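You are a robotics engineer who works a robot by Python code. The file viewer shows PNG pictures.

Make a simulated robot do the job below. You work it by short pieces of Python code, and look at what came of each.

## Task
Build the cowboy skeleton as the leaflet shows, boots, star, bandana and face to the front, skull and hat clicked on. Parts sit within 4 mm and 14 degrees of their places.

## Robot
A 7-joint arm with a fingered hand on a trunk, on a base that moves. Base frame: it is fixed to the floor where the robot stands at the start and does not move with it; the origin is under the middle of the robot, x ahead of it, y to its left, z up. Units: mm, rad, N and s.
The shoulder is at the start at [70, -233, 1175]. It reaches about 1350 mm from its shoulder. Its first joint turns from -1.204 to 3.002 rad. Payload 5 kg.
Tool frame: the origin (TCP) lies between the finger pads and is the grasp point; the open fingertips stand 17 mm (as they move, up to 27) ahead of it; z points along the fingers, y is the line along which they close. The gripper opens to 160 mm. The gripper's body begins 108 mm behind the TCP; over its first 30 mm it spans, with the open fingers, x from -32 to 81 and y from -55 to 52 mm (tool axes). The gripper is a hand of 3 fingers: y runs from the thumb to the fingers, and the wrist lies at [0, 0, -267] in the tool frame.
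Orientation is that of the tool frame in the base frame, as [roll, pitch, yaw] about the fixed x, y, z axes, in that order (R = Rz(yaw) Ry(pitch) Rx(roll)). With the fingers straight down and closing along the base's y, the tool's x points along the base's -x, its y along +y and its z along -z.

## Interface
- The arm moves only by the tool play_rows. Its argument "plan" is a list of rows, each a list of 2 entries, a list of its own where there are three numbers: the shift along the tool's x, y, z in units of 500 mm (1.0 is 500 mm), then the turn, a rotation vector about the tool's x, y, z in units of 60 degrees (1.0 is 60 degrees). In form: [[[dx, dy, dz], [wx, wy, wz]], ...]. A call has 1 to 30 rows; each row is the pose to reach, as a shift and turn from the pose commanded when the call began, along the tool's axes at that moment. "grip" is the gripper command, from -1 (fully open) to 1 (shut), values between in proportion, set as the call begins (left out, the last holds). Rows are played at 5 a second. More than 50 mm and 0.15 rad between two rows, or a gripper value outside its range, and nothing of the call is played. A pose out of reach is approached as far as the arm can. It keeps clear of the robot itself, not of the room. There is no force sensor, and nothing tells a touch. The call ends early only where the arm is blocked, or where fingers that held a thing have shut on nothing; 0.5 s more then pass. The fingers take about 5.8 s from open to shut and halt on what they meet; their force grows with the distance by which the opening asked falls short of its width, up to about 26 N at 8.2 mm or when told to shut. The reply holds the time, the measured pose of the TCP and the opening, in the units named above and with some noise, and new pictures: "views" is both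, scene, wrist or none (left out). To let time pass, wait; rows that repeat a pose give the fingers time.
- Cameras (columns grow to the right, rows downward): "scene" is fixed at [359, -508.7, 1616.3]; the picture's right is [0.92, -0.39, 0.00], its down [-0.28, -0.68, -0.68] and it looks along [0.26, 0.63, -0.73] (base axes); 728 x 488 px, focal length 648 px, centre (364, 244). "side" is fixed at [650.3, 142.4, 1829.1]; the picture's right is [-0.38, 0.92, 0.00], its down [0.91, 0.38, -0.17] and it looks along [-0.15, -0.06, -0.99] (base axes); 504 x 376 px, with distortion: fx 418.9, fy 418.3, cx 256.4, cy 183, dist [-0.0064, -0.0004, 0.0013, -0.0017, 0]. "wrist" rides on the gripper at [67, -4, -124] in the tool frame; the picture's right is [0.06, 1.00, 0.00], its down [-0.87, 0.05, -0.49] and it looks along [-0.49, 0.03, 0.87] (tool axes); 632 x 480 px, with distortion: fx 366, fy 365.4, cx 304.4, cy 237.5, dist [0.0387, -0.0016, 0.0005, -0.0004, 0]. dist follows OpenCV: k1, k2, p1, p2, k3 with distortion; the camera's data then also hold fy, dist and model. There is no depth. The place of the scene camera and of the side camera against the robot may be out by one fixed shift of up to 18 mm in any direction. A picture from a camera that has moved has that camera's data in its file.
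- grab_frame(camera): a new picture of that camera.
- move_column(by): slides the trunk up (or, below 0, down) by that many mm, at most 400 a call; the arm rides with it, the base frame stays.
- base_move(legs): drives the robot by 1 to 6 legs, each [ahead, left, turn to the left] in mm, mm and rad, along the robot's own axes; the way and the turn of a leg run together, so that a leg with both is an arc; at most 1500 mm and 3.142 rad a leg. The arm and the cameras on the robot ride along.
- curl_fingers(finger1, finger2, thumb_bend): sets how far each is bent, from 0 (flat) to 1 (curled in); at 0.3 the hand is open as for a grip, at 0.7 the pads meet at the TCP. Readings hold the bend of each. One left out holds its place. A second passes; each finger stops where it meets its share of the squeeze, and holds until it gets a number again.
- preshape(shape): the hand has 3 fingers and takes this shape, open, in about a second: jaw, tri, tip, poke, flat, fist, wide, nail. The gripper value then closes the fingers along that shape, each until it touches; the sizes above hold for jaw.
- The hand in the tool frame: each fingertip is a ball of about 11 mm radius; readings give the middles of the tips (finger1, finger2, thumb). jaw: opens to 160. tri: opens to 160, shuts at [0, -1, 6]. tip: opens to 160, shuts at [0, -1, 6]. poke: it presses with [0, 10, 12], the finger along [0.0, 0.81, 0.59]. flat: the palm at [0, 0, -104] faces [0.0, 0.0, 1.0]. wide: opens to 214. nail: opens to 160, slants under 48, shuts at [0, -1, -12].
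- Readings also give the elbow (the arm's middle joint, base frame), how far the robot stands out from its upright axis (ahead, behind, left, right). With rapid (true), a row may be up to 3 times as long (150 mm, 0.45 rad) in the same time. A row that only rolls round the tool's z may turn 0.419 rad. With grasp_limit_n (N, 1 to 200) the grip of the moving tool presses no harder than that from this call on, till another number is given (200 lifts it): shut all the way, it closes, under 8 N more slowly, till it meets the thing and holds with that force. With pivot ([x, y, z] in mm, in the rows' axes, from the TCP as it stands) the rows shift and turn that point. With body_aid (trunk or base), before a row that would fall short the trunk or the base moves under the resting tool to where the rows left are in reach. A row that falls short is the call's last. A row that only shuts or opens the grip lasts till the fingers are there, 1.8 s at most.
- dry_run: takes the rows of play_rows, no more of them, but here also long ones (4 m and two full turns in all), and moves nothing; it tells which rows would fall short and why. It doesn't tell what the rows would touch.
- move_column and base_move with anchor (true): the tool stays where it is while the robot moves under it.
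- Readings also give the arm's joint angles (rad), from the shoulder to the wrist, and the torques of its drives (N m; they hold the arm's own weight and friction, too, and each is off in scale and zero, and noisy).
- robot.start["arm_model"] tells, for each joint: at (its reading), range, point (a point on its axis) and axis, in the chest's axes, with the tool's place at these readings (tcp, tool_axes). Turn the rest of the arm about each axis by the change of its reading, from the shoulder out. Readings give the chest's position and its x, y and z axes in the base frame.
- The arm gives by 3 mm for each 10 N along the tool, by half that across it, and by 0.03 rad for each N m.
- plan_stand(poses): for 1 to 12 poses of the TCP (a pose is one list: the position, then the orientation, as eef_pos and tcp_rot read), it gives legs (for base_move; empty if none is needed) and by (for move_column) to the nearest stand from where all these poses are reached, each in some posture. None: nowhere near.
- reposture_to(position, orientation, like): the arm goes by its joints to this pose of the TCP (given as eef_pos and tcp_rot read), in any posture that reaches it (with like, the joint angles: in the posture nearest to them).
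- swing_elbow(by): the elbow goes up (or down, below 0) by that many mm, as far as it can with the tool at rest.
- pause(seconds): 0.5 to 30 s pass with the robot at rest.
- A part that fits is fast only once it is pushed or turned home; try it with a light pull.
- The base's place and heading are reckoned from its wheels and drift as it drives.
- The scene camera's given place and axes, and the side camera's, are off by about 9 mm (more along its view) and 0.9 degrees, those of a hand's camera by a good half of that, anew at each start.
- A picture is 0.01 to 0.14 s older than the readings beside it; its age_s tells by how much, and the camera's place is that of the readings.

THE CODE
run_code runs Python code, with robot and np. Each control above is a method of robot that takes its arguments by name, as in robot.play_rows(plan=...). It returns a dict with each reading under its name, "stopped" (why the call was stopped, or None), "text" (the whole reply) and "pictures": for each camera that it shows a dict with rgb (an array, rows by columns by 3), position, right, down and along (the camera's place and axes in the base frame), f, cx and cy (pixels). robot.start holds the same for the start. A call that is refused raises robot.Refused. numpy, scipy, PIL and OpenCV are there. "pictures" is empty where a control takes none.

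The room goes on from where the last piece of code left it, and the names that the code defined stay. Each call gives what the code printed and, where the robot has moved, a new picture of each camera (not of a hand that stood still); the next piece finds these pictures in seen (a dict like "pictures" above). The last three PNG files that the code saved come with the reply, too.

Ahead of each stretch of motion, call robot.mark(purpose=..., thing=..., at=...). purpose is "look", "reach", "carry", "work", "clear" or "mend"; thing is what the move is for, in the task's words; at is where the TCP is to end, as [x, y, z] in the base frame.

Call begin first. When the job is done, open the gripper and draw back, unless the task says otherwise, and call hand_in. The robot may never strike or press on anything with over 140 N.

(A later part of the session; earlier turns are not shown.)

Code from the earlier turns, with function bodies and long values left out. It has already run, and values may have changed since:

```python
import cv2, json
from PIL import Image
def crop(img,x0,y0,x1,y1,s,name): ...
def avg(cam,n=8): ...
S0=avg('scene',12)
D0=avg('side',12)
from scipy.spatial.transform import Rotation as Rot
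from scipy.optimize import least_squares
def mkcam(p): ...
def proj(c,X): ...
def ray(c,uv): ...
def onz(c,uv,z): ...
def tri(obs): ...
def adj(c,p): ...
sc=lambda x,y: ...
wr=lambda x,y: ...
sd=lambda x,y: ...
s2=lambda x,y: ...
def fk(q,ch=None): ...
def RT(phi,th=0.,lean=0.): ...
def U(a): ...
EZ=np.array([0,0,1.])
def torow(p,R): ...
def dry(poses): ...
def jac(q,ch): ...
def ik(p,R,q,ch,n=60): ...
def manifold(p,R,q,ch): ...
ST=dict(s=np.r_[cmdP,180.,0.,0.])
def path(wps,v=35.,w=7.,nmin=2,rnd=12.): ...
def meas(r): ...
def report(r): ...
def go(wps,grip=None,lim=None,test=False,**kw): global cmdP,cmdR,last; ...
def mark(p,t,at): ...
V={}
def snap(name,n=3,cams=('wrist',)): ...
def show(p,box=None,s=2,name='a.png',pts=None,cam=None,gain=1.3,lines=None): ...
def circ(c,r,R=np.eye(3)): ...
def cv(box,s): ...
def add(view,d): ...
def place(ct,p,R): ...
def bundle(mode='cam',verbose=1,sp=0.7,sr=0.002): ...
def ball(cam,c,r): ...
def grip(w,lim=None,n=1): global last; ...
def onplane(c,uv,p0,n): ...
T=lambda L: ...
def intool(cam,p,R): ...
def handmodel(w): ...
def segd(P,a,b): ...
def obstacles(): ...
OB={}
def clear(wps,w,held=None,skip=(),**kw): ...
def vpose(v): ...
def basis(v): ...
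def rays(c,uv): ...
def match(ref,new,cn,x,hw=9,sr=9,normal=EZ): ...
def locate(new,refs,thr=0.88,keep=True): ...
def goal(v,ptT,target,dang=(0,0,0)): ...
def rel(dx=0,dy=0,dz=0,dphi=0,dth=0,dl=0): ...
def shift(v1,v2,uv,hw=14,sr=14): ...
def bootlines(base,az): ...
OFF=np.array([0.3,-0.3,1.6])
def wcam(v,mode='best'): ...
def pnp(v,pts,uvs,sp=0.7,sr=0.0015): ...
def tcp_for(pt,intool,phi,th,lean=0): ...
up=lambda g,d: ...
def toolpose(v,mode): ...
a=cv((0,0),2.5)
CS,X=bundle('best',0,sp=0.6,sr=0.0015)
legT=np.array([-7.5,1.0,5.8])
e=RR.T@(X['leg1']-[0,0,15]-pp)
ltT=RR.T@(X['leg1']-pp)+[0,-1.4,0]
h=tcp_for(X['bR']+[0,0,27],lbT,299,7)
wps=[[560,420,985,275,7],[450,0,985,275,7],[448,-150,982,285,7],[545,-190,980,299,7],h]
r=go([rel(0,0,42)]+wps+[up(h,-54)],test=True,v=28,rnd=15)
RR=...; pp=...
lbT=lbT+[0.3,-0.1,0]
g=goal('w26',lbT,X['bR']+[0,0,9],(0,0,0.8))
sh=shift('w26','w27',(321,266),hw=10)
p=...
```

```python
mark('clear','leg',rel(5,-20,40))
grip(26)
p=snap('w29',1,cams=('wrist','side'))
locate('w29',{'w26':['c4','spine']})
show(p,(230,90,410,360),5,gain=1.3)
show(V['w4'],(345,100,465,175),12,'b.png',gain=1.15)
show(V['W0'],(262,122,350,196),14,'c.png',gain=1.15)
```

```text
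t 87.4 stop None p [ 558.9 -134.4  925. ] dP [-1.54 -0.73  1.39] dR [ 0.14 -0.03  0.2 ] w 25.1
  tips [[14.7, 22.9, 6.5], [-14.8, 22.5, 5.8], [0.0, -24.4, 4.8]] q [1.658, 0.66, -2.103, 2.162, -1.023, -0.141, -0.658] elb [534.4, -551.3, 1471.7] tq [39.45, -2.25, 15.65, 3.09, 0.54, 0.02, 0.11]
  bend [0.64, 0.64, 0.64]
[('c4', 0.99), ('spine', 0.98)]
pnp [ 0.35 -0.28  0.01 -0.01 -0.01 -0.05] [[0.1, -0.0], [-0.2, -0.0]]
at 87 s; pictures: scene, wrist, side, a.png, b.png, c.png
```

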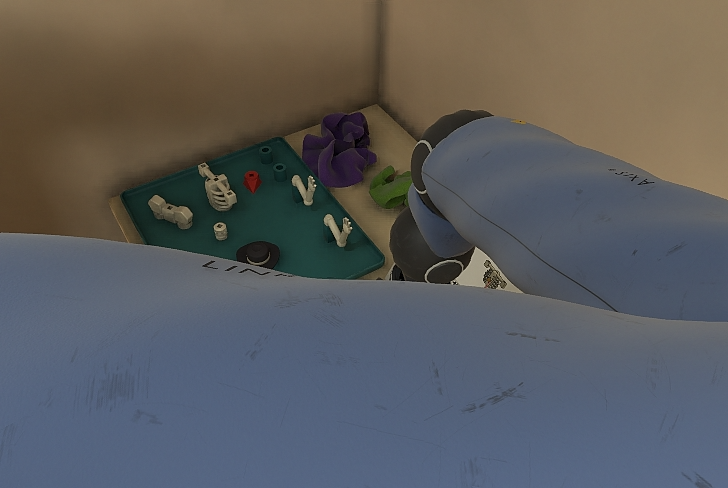

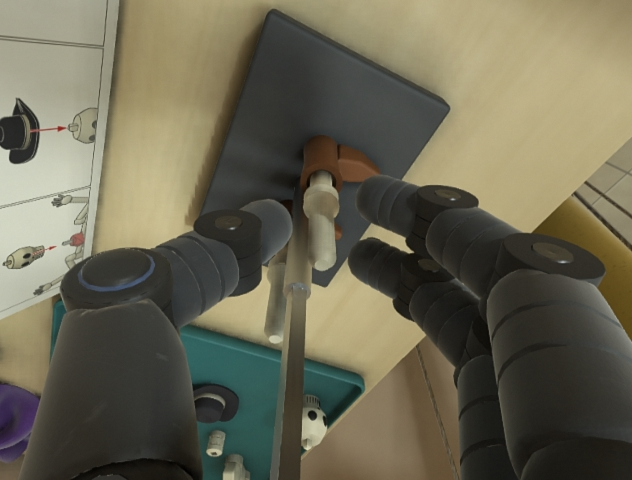

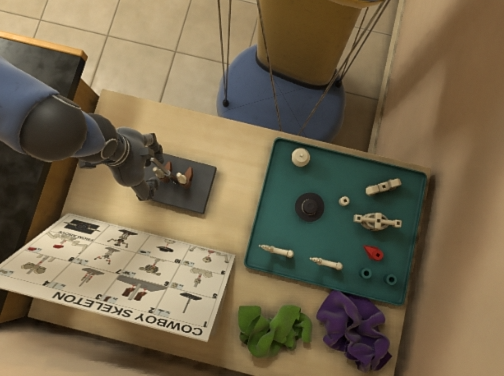

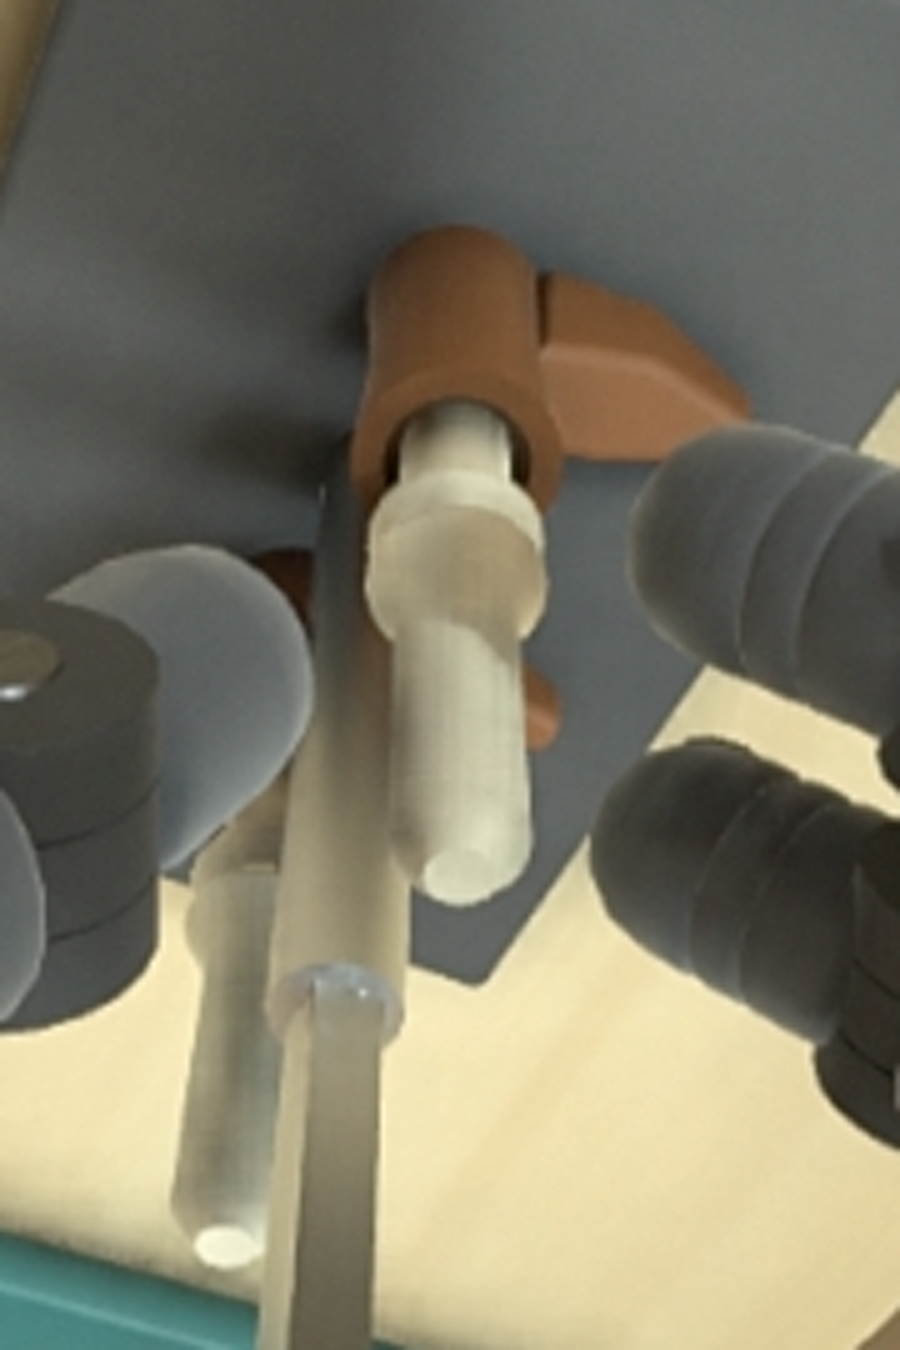

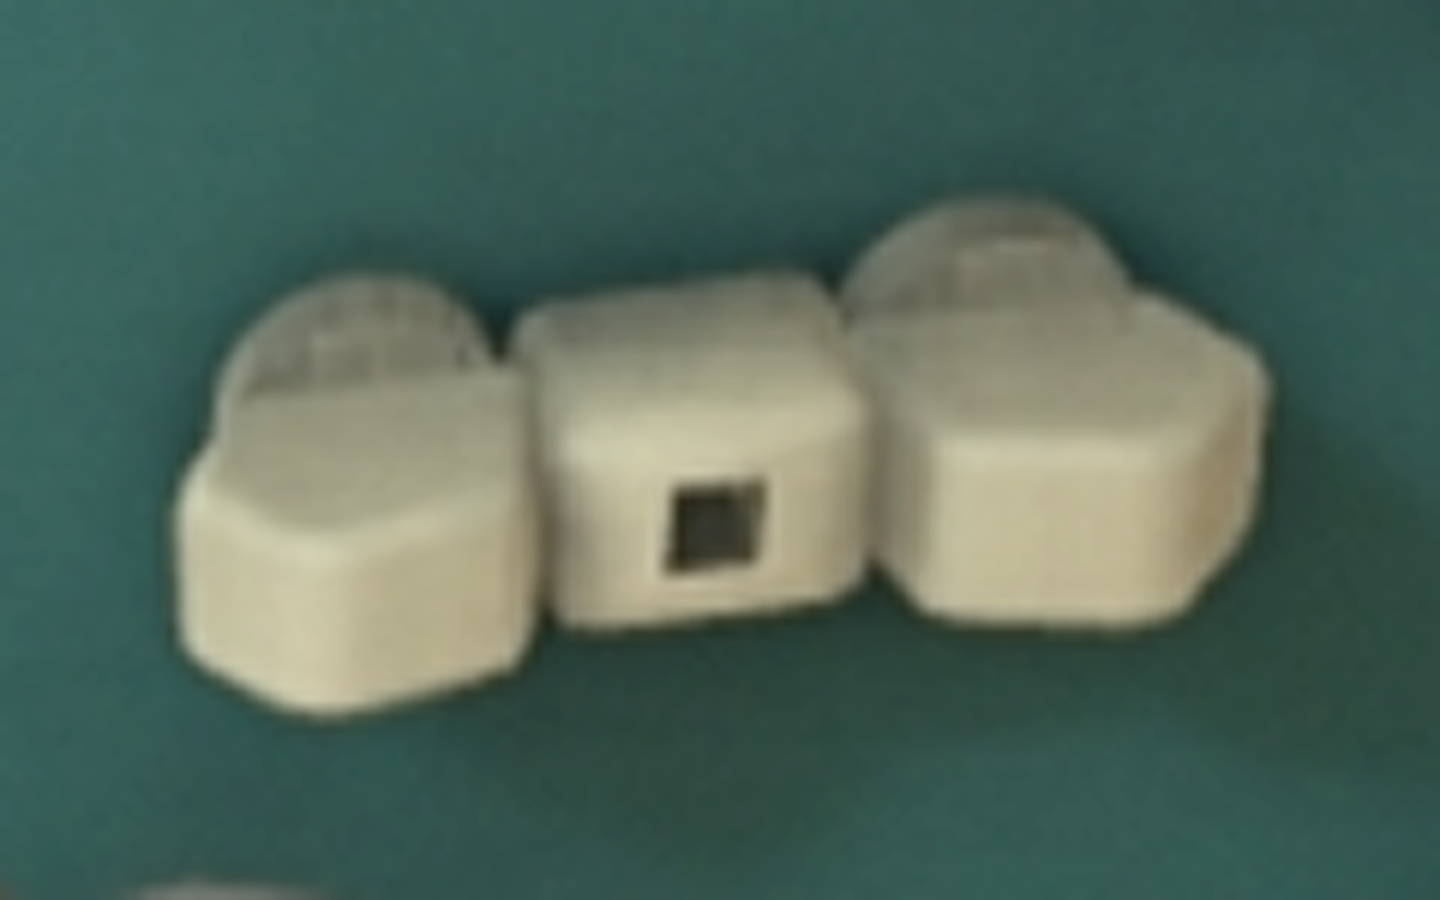

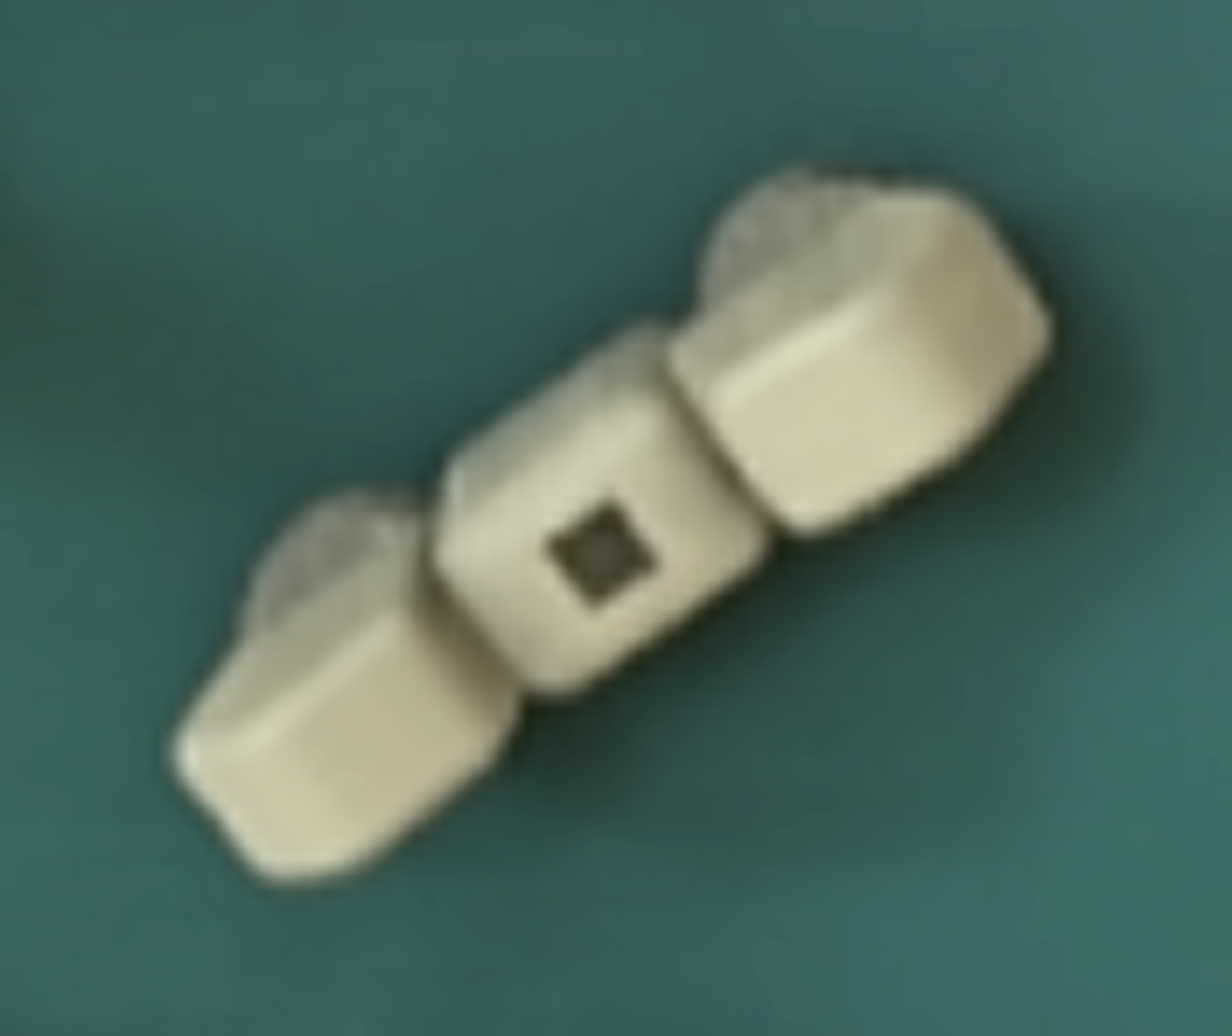

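```python
a=cv((230,90),5)
add('w29',dict(legL=a(226,1246),step=a(337,1012),legR=a(458,877),c1=a(482,987)))
def ortho(v,c,half=50,s=6,az=0,gain=1.15,grid=10,cam=None):
    cam=cam or CS[v]; im={'S':S0,'D':D0}.get(v,V.get(v))['rgb']
    g=(np.arange(2*half*s)+.5)/s-half; gx,gy=np.meshgrid(g,-g)
    P=np.array(c)+gx.reshape(-1,1)*U(az)+gy.reshape(-1,1)*U(az+90)
    m=(proj(cam,P)-.5).astype(np.float32).reshape(len(g),len(g),2)
    o=cv2.remap(im,m[...,0],m[...,1],cv2.INTER_CUBIC); o=(255*np.clip(o/255.*gain,0,1)**.85).astype(np.uint8)
    if grid:
        ov=o.copy()
        for k in np.arange(-(half//grid)*grid,half+1,grid):
            j=int((k+half)*s); col=(255,0,255) if k==0 else (0,255,0)
            cv2.line(ov,(j,0),(j,len(g)),col,1);cv2.line(ov,(0,j),(len(g),j),col,1)
        o=cv2.addWeighted(o,.6,ov,.4,0)
    return o
def save(ims,name,cols=2):
    while len(ims)%cols: ims=ims+[ims[0]*0]
    Image.fromarray(np.vstack([np.hstack(ims[i:i+cols]) for i in range(0,len(ims),cols)])).save(name)
CS,X=bundle('best',0,sp=0.6,sr=0.0015); print(X['legL'],X['step'],X['rod'],onz(CS['w29'],a(458,877),X['legL'][2]),X['bR'],X['bL'])
az=lambda d:np.degrees(np.arctan2(d[1],d[0]))
print(az(X['c1']-X['c4']),az(X['c2']-X['c3']),az(X['c3']-X['c4']),az(X['c2']-X['c1']),az(X['ribp']-X['ribm']),az(X['bandtip']-X['band']))
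save([ortho(v,X['pelvis'],50,7,132) for v in ('W0','w4','D','S')],'a.png')
save([ortho(v,X['spine'],15,16,40,grid=5) for v in ('W0','w4','w1','w2')]+[ortho(v,X['band'],15,16,257,grid=5) for v in ('w16','w24')]+[ortho(v,X['skull'],15,16,270,grid=5) for v in ('w1','w9','w4')],'b.png',3)
```

```text
best cost 47.52582703669815
[548.97 -75.98 934.62] [ 552.98 -101.94  926.33] [ 552.88 -101.57 1063.39] [ 556.99 -127.78  934.62] [ 556.31 -127.78  863.06] [549.38 -75.37 863.64]
98.0508668681271 97.53984695741313 8.107352103114298 7.6586087224469885 105.37366307900429 -103.70920629843735
at 87 s; pictures: a.png, b.png
```

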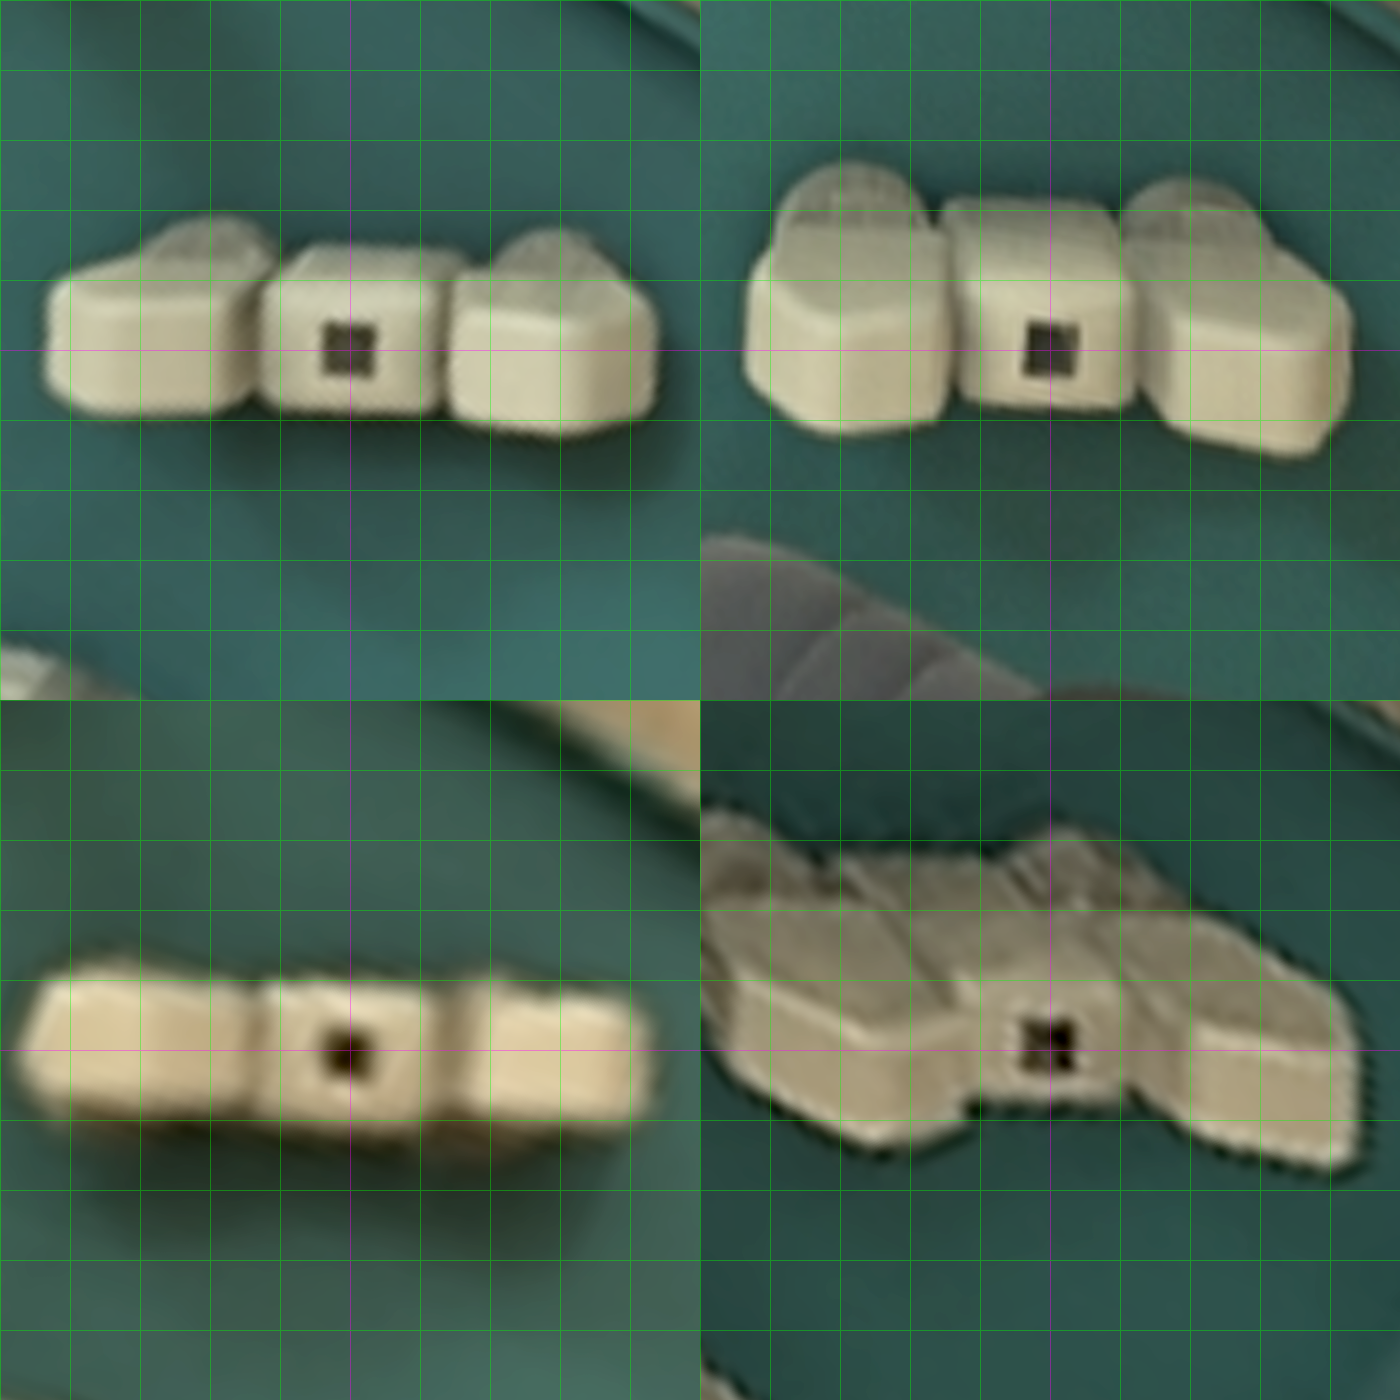

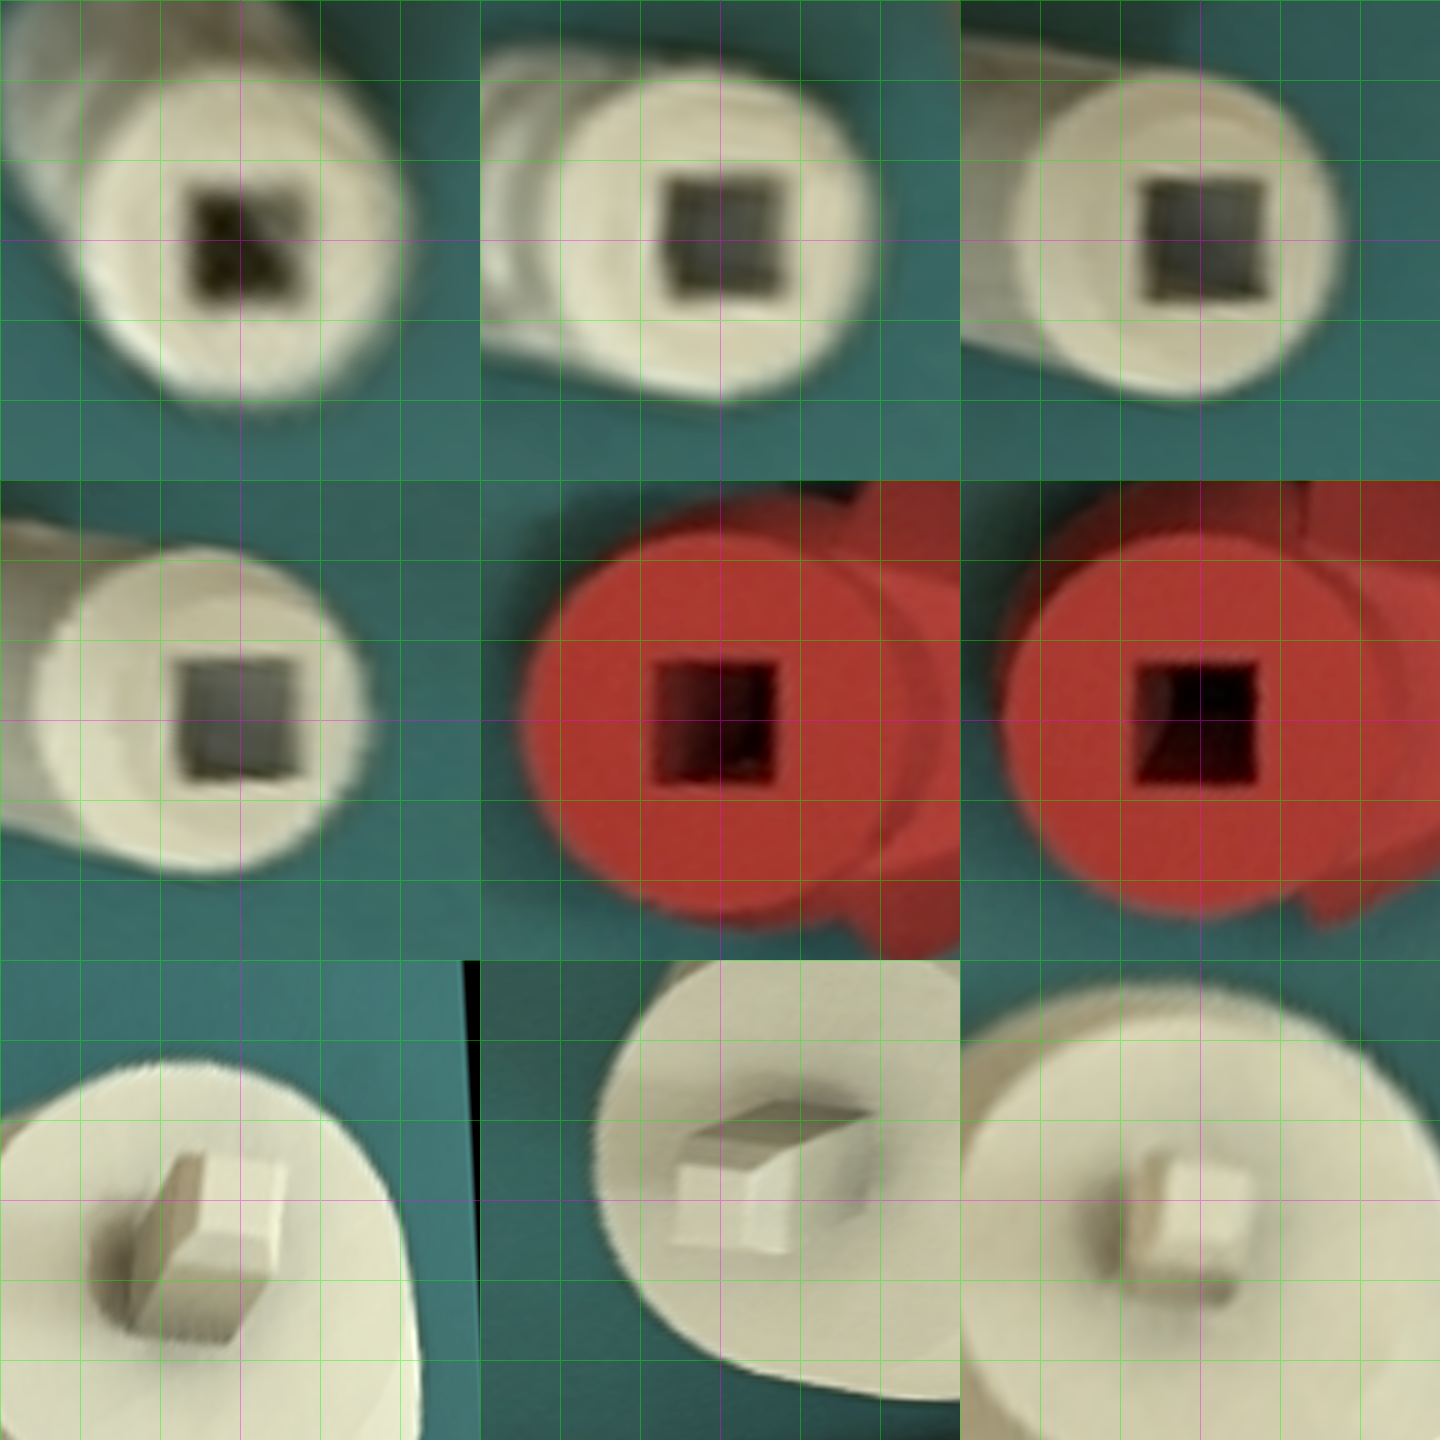

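```python
AZ=7.85
OB['legR']=(X['bR'],np.array([557,-127.8,931]),6)
cT=np.array([0,1.5,5.5])
g=tcp_for(X['pelvis']-[0,0,8.5],cT,310,21); h=tcp_for(X['rod']+[0,0,45],cT,270+AZ,21)
wps=[rel(2,-5,34),[545,-185,970,295,9],[442,-155,965,285,12],[420,50,940,295,17],up(g,75),up(g,40)]
clear(wps,30,v=30,rnd=12)
r=go(wps+[g,up(g,70),[500,30,1110,285,21],h,up(h,-170)],test=True,v=30)
if 'every row' in r['text']:
    mark('reach','pelvis',g)
    go(wps,grip=38,v=33,rnd=12)
    p=snap('w30',1,cams=('wrist','scene','side'))
    show(p,None,2.5,cam=wcam('w30'),lines=[circ(X[n],3) for n in ('pelvis','band','ribm','ribc','ribp','spine')],gain=1.2)
    save([ortho('w30',X['pelvis'],50,10,130,cam=wcam('w30'))],'b.png',1)
```

```text
{'rod': (np.float64(3.9), 0.0, [-45.0, 5.0, -127.0]), 'post': (np.float64(19.0), 0.0, [0.0, -27.0, 5.0]), 'legL': (np.float64(39.0), 0.0, [0.0, -27.0, 5.0]), 'legR': (np.float64(9.9), 0.04, [0.0, -27.0, 5.0])}
56 rows
every row is in reach
fingertips at the last pose, as now bent (base frame): [[532.0, -118.0, 933.0], [528.0, -90.0, 943.0], [578.0, -98.0, 939.0]]
t 93.5 stop None p [373.6 368.5 870.1] dP [0.08 1.36 1.94] dR [-0.12 -0.08 -0.13] w 37.1
  tips [[15.1, 28.5, 6.0], [-16.0, 28.8, 6.9], [0.3, -31.3, 4.8]] q [1.4, -0.169, -1.955, 1.789, -0.911, -0.119, -0.377] elb [605.7, -104.0, 1343.0] tq [38.25, -5.26, 18.65, 4.21, 1.4, 0.08, 0.15]
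at 94 s; pictures: scene, wrist, side, a.png, b.png
```

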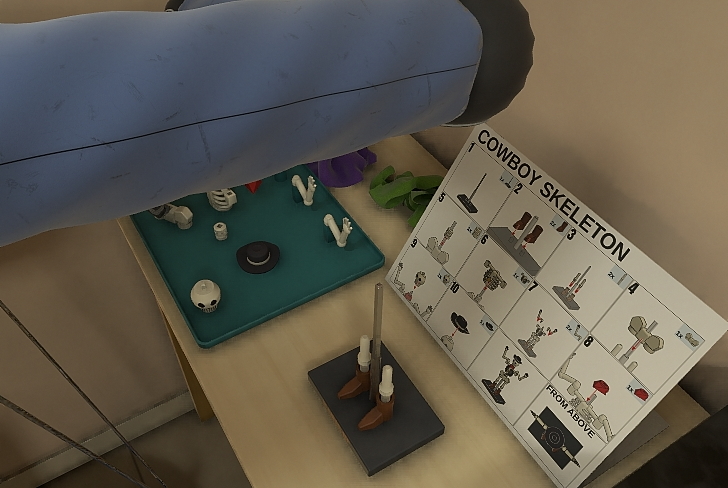

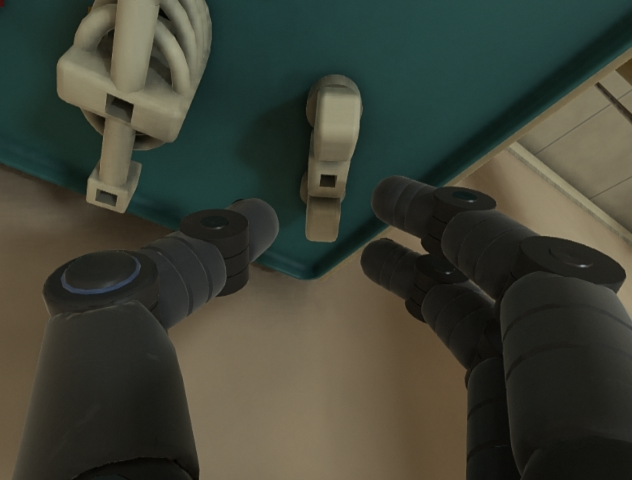

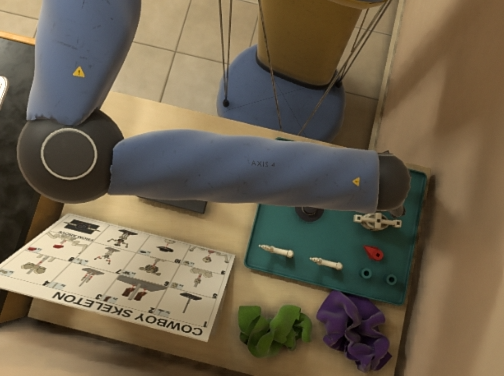

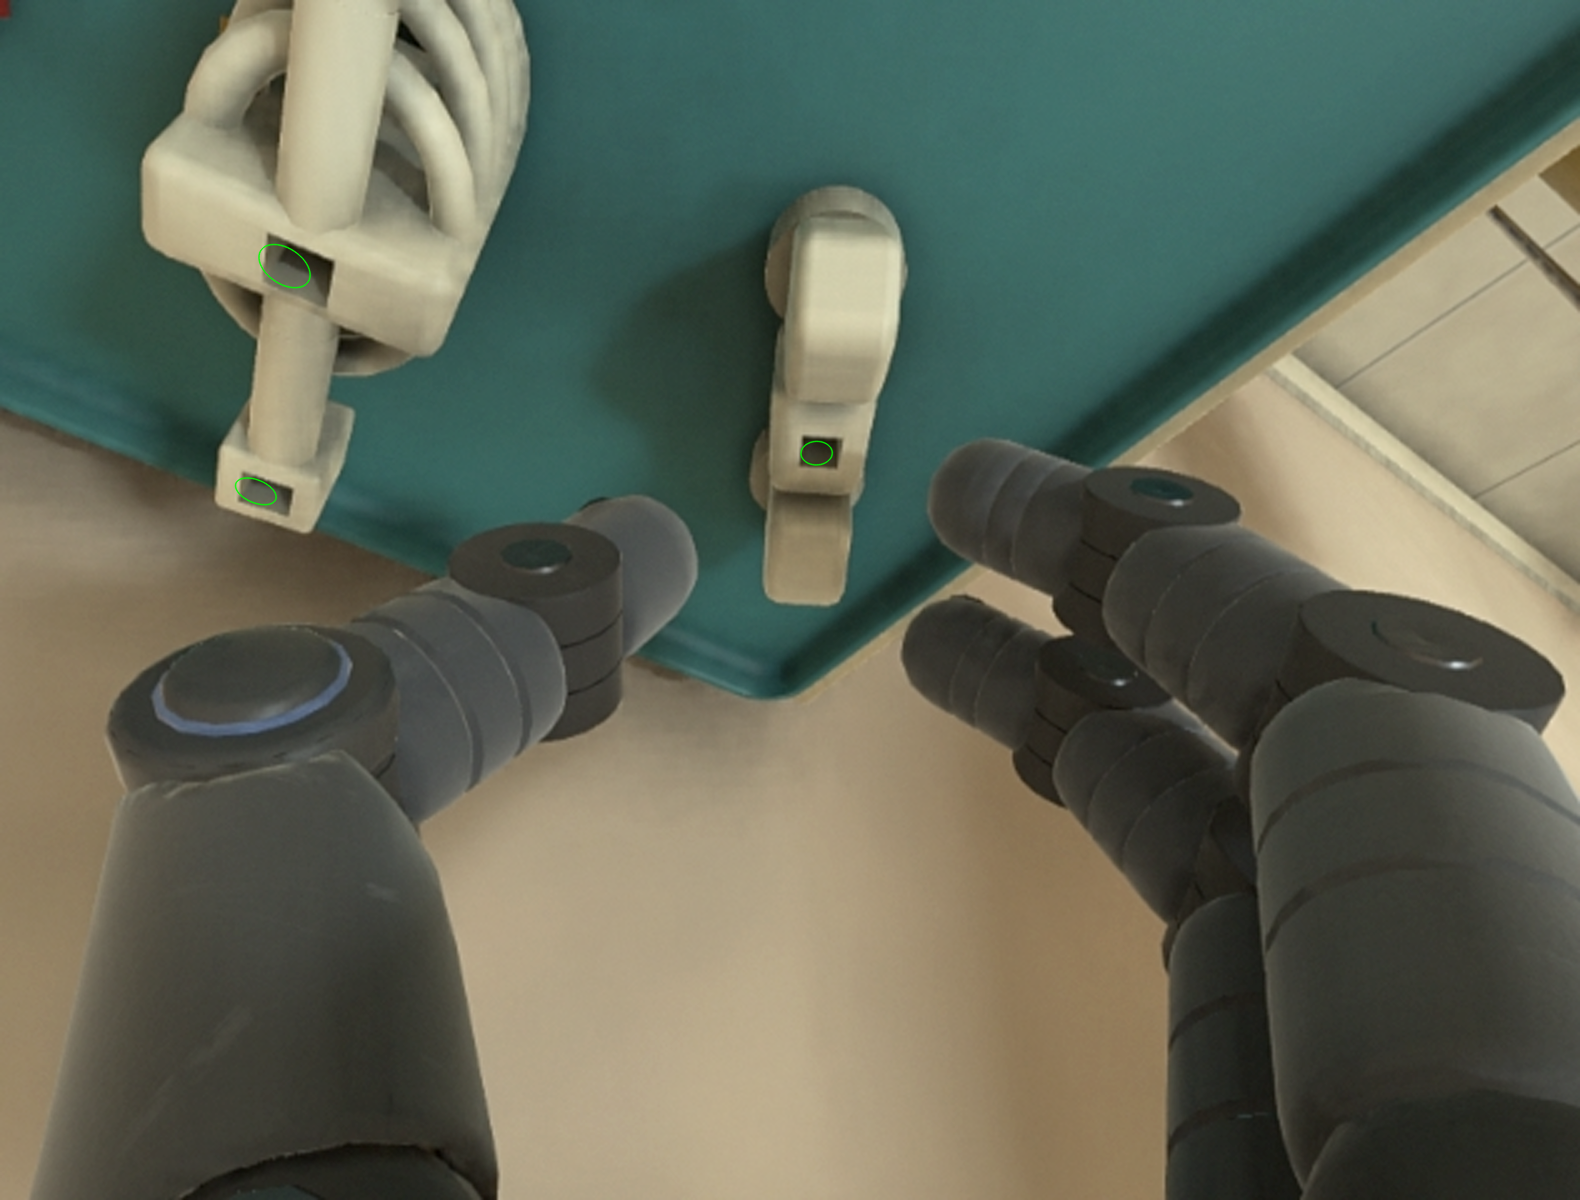

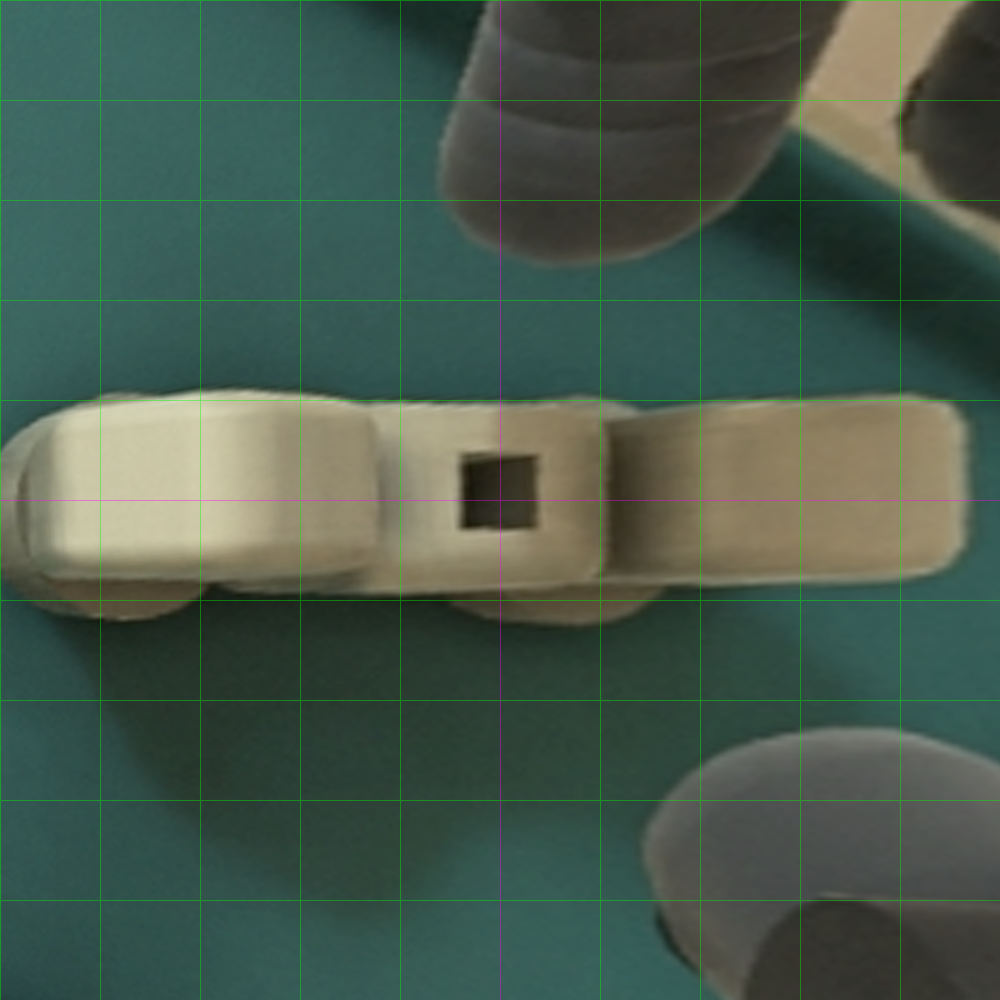

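```python
a=cv((0,0),2.5)
add('w30',dict(pelvis=a(821,452),ribc=a(298,271),ribp=a(265,494)))
CS,X=bundle('best',0,sp=0.6,sr=0.0015); print(X['pelvis'],vpose('w30')[0]-ST['s'][:3])
def boxd(P,c,azm,h):
    q=np.abs((P-c)@np.stack([U(azm),U(azm+90),EZ],1))-h; return np.linalg.norm(np.maximum(q,0),axis=1)+np.minimum(q.max(1),0)
def thumbpts(w):
    h=w/2;L=[]
    for (y,z,r,hx) in [(-49.5-h*.55,-53,14,17),(-22.5-h*.88,-17,11.5,14),(-36-h*.7,-35,13,10)]:
        L+=[[x,y+r*np.cos(t),z+r*np.sin(t)] for x in np.linspace(-hx,hx,7) for t in np.linspace(0,6.28,24)]
    return np.array(L)
g=goal('w30',cT,X['pelvis']-[0,0,8.5],(-0.3,0,0)); print(g)
for w in (37,32,20):
    P=g[:3]+OFF+thumbpts(w)@RT(*g[3:]).T; rc=X['ribc']
    print(w,boxd(P,rc-28*EZ,15.4,[21,7,28]).min(),boxd(P,rc-9*EZ,15.4,[7.5,54,9]).min(),boxd(P,rc-33*EZ,15.4,[20,28,23]).min())
```

```text
best cost 49.54587916152481
[371.33 367.26 832.65] [0.95 0.6  1.34]
[372.78 366.11 827.95 309.7   21.     0.  ]
37 2.0854144193945405 4.243467647085043 3.944440323221931
32 2.5491288693746283 4.761426001081624 5.056740916600234
20 2.3827203635857566 6.832284076758019 8.387941738997768
at 94 s; pictures: none, as the robot has not moved
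```

```python
g=goal('w30',cT,X['pelvis']-[0,0,8.5],(-0.3,0,0))
# lean about the pelvis's own long axis so both fingers stay level with its face
def angles(R):
    s=least_squares(lambda a:Rot.from_matrix(RT(*a).T@R).as_rotvec(),ST['s'][3:]); return s.x
an=angles(Rot.from_rotvec(np.radians(4)*U(309.7)).as_matrix()@RT(309.7,21)); print(an)
g=goal('w30',cT,X['pelvis']-[0,0,8.5],an-ST['s'][3:])
P=g[:3]+OFF+thumbpts(33)@RT(*g[3:]).T; cl=[boxd(P,rc-28*EZ,15.4,[21,7,28]).min(),boxd(P,rc-9*EZ,15.4,[7.5,54,9]).min(),boxd(P,rc-33*EZ,15.4,[20,28,23]).min()]; print(cl)
if min(cl)>5:
    go([up(g,18),g],grip=33,v=11,rnd=4)
    p=snap('w31',1)
    locate('w31',{'w30':['pelvis','ribp','ribc']})
    pp,RR=vpose('w31'); print(RR.T@(X['pelvis']-8.5*EZ-pp))
    grip(0,10)
    p=snap('w32',1); CS['w32']=CS['w31']
    save([ortho(v,X['pelvis'],55,7,129.7,gain=1.4) for v in ('w31','w32')],'b.png',2)
```

```text
[311.23  20.95   4.28]
[np.float64(4.080155166018513), np.float64(9.959918465402158), np.float64(8.755597980871181)]
at 94 s; pictures: none, as the robot has not moved
```

```python
save([ortho(v,X['ribc'],58,6,15.4,gain=1.2) for v in ('w30','w23','W0','D')],'a.png',2)
d=boxd(P,rc-28*EZ,15.4,[21,7,28]); print((P[d.argmin()]-rc)@np.stack([U(15.4),U(105.4),EZ],1))
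```

```text
[-21.91   8.98   3.45]
at 94 s; pictures: a.png
```

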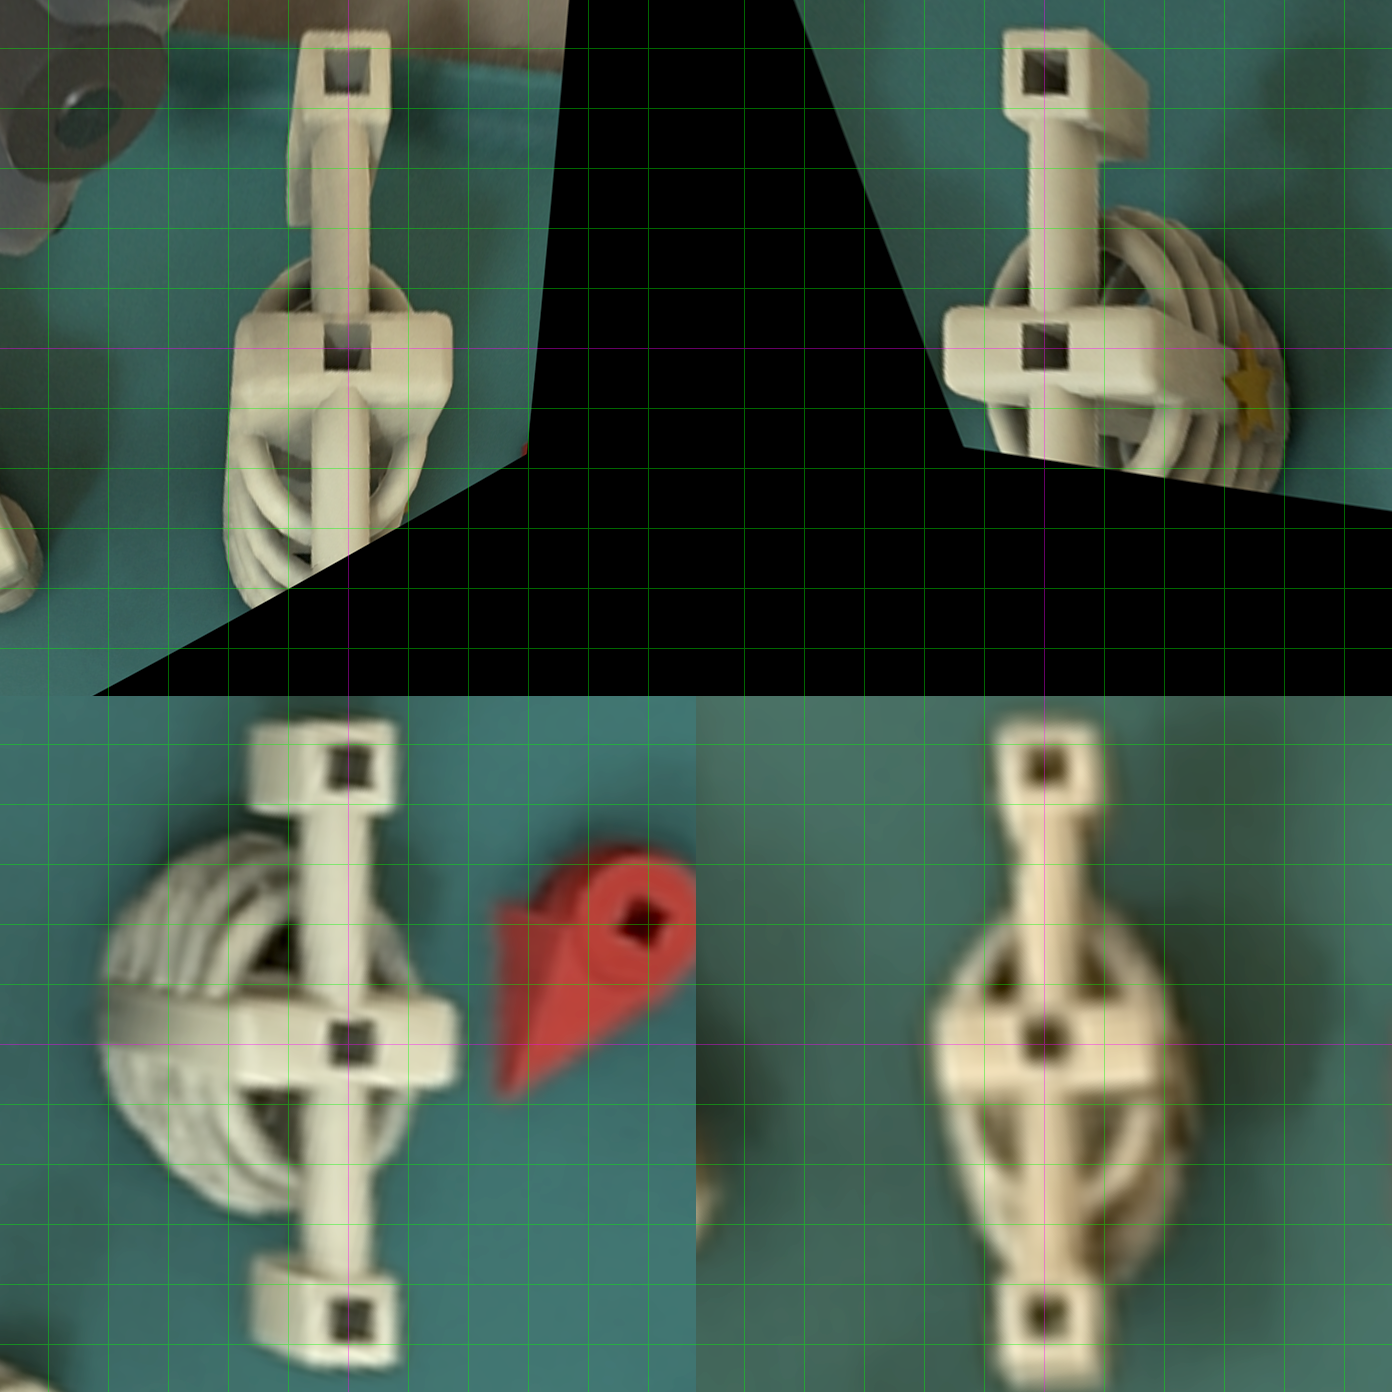

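```python
go([up(g,18),g],grip=33,v=11,rnd=4)
p=snap('w31',1)
locate('w31',{'w30':['pelvis','ribp','ribc']})
pp,RR=vpose('w31'); e=RR.T@(X['pelvis']-8.5*EZ-pp); print(e)
if np.linalg.norm(e-cT)<2:
    grip(0,10)
    p=snap('w32',1); CS['w32']=CS['w31']
    save([ortho(v,X['pelvis'],55,7,129.7,gain=1.4) for v in ('w31','w32')],'b.png',2)
```

```text
t 95.2 stop None p [372.4 365.2 831.4] dP [-0.1  -0.68  3.36] dR [-0.29  0.19 -0.27] w 32.9
  tips [[14.9, 26.0, 5.9], [-15.2, 27.0, 7.1], [0.5, -28.7, 4.6]] q [1.351, -0.159, -2.005, 1.785, -0.852, -0.225, -0.428] elb [602.3, -109.7, 1314.7] tq [37.83, -6.06, 16.35, 2.35, 0.91, -0.23, 0.09]
[('pelvis', 0.98), ('ribp', 0.84), ('ribc', 0.86)]
pnp [ 0.58  0.72  0.15 -0.    0.   -0.  ] [[-0.1, 0.0]]
[0.37 1.14 6.65]
t 96.5 stop None p [373.  365.7 829.4] dP [ 0.5  -0.18  1.36] dR [-0.33  0.15 -0.27] w 17.2
  tips [[14.6, 19.2, 4.9], [-14.9, 18.3, 5.9], [0.2, -17.3, 3.7]] q [1.349, -0.161, -2.005, 1.784, -0.852, -0.225, -0.428] elb [602.3, -109.7, 1314.7] tq [37.55, -5.11, 17.12, 2.94, 1.18, -0.41, 0.19]
  bend [0.66, 0.66, 0.66]
at 97 s; pictures: scene, wrist, side, b.png
```

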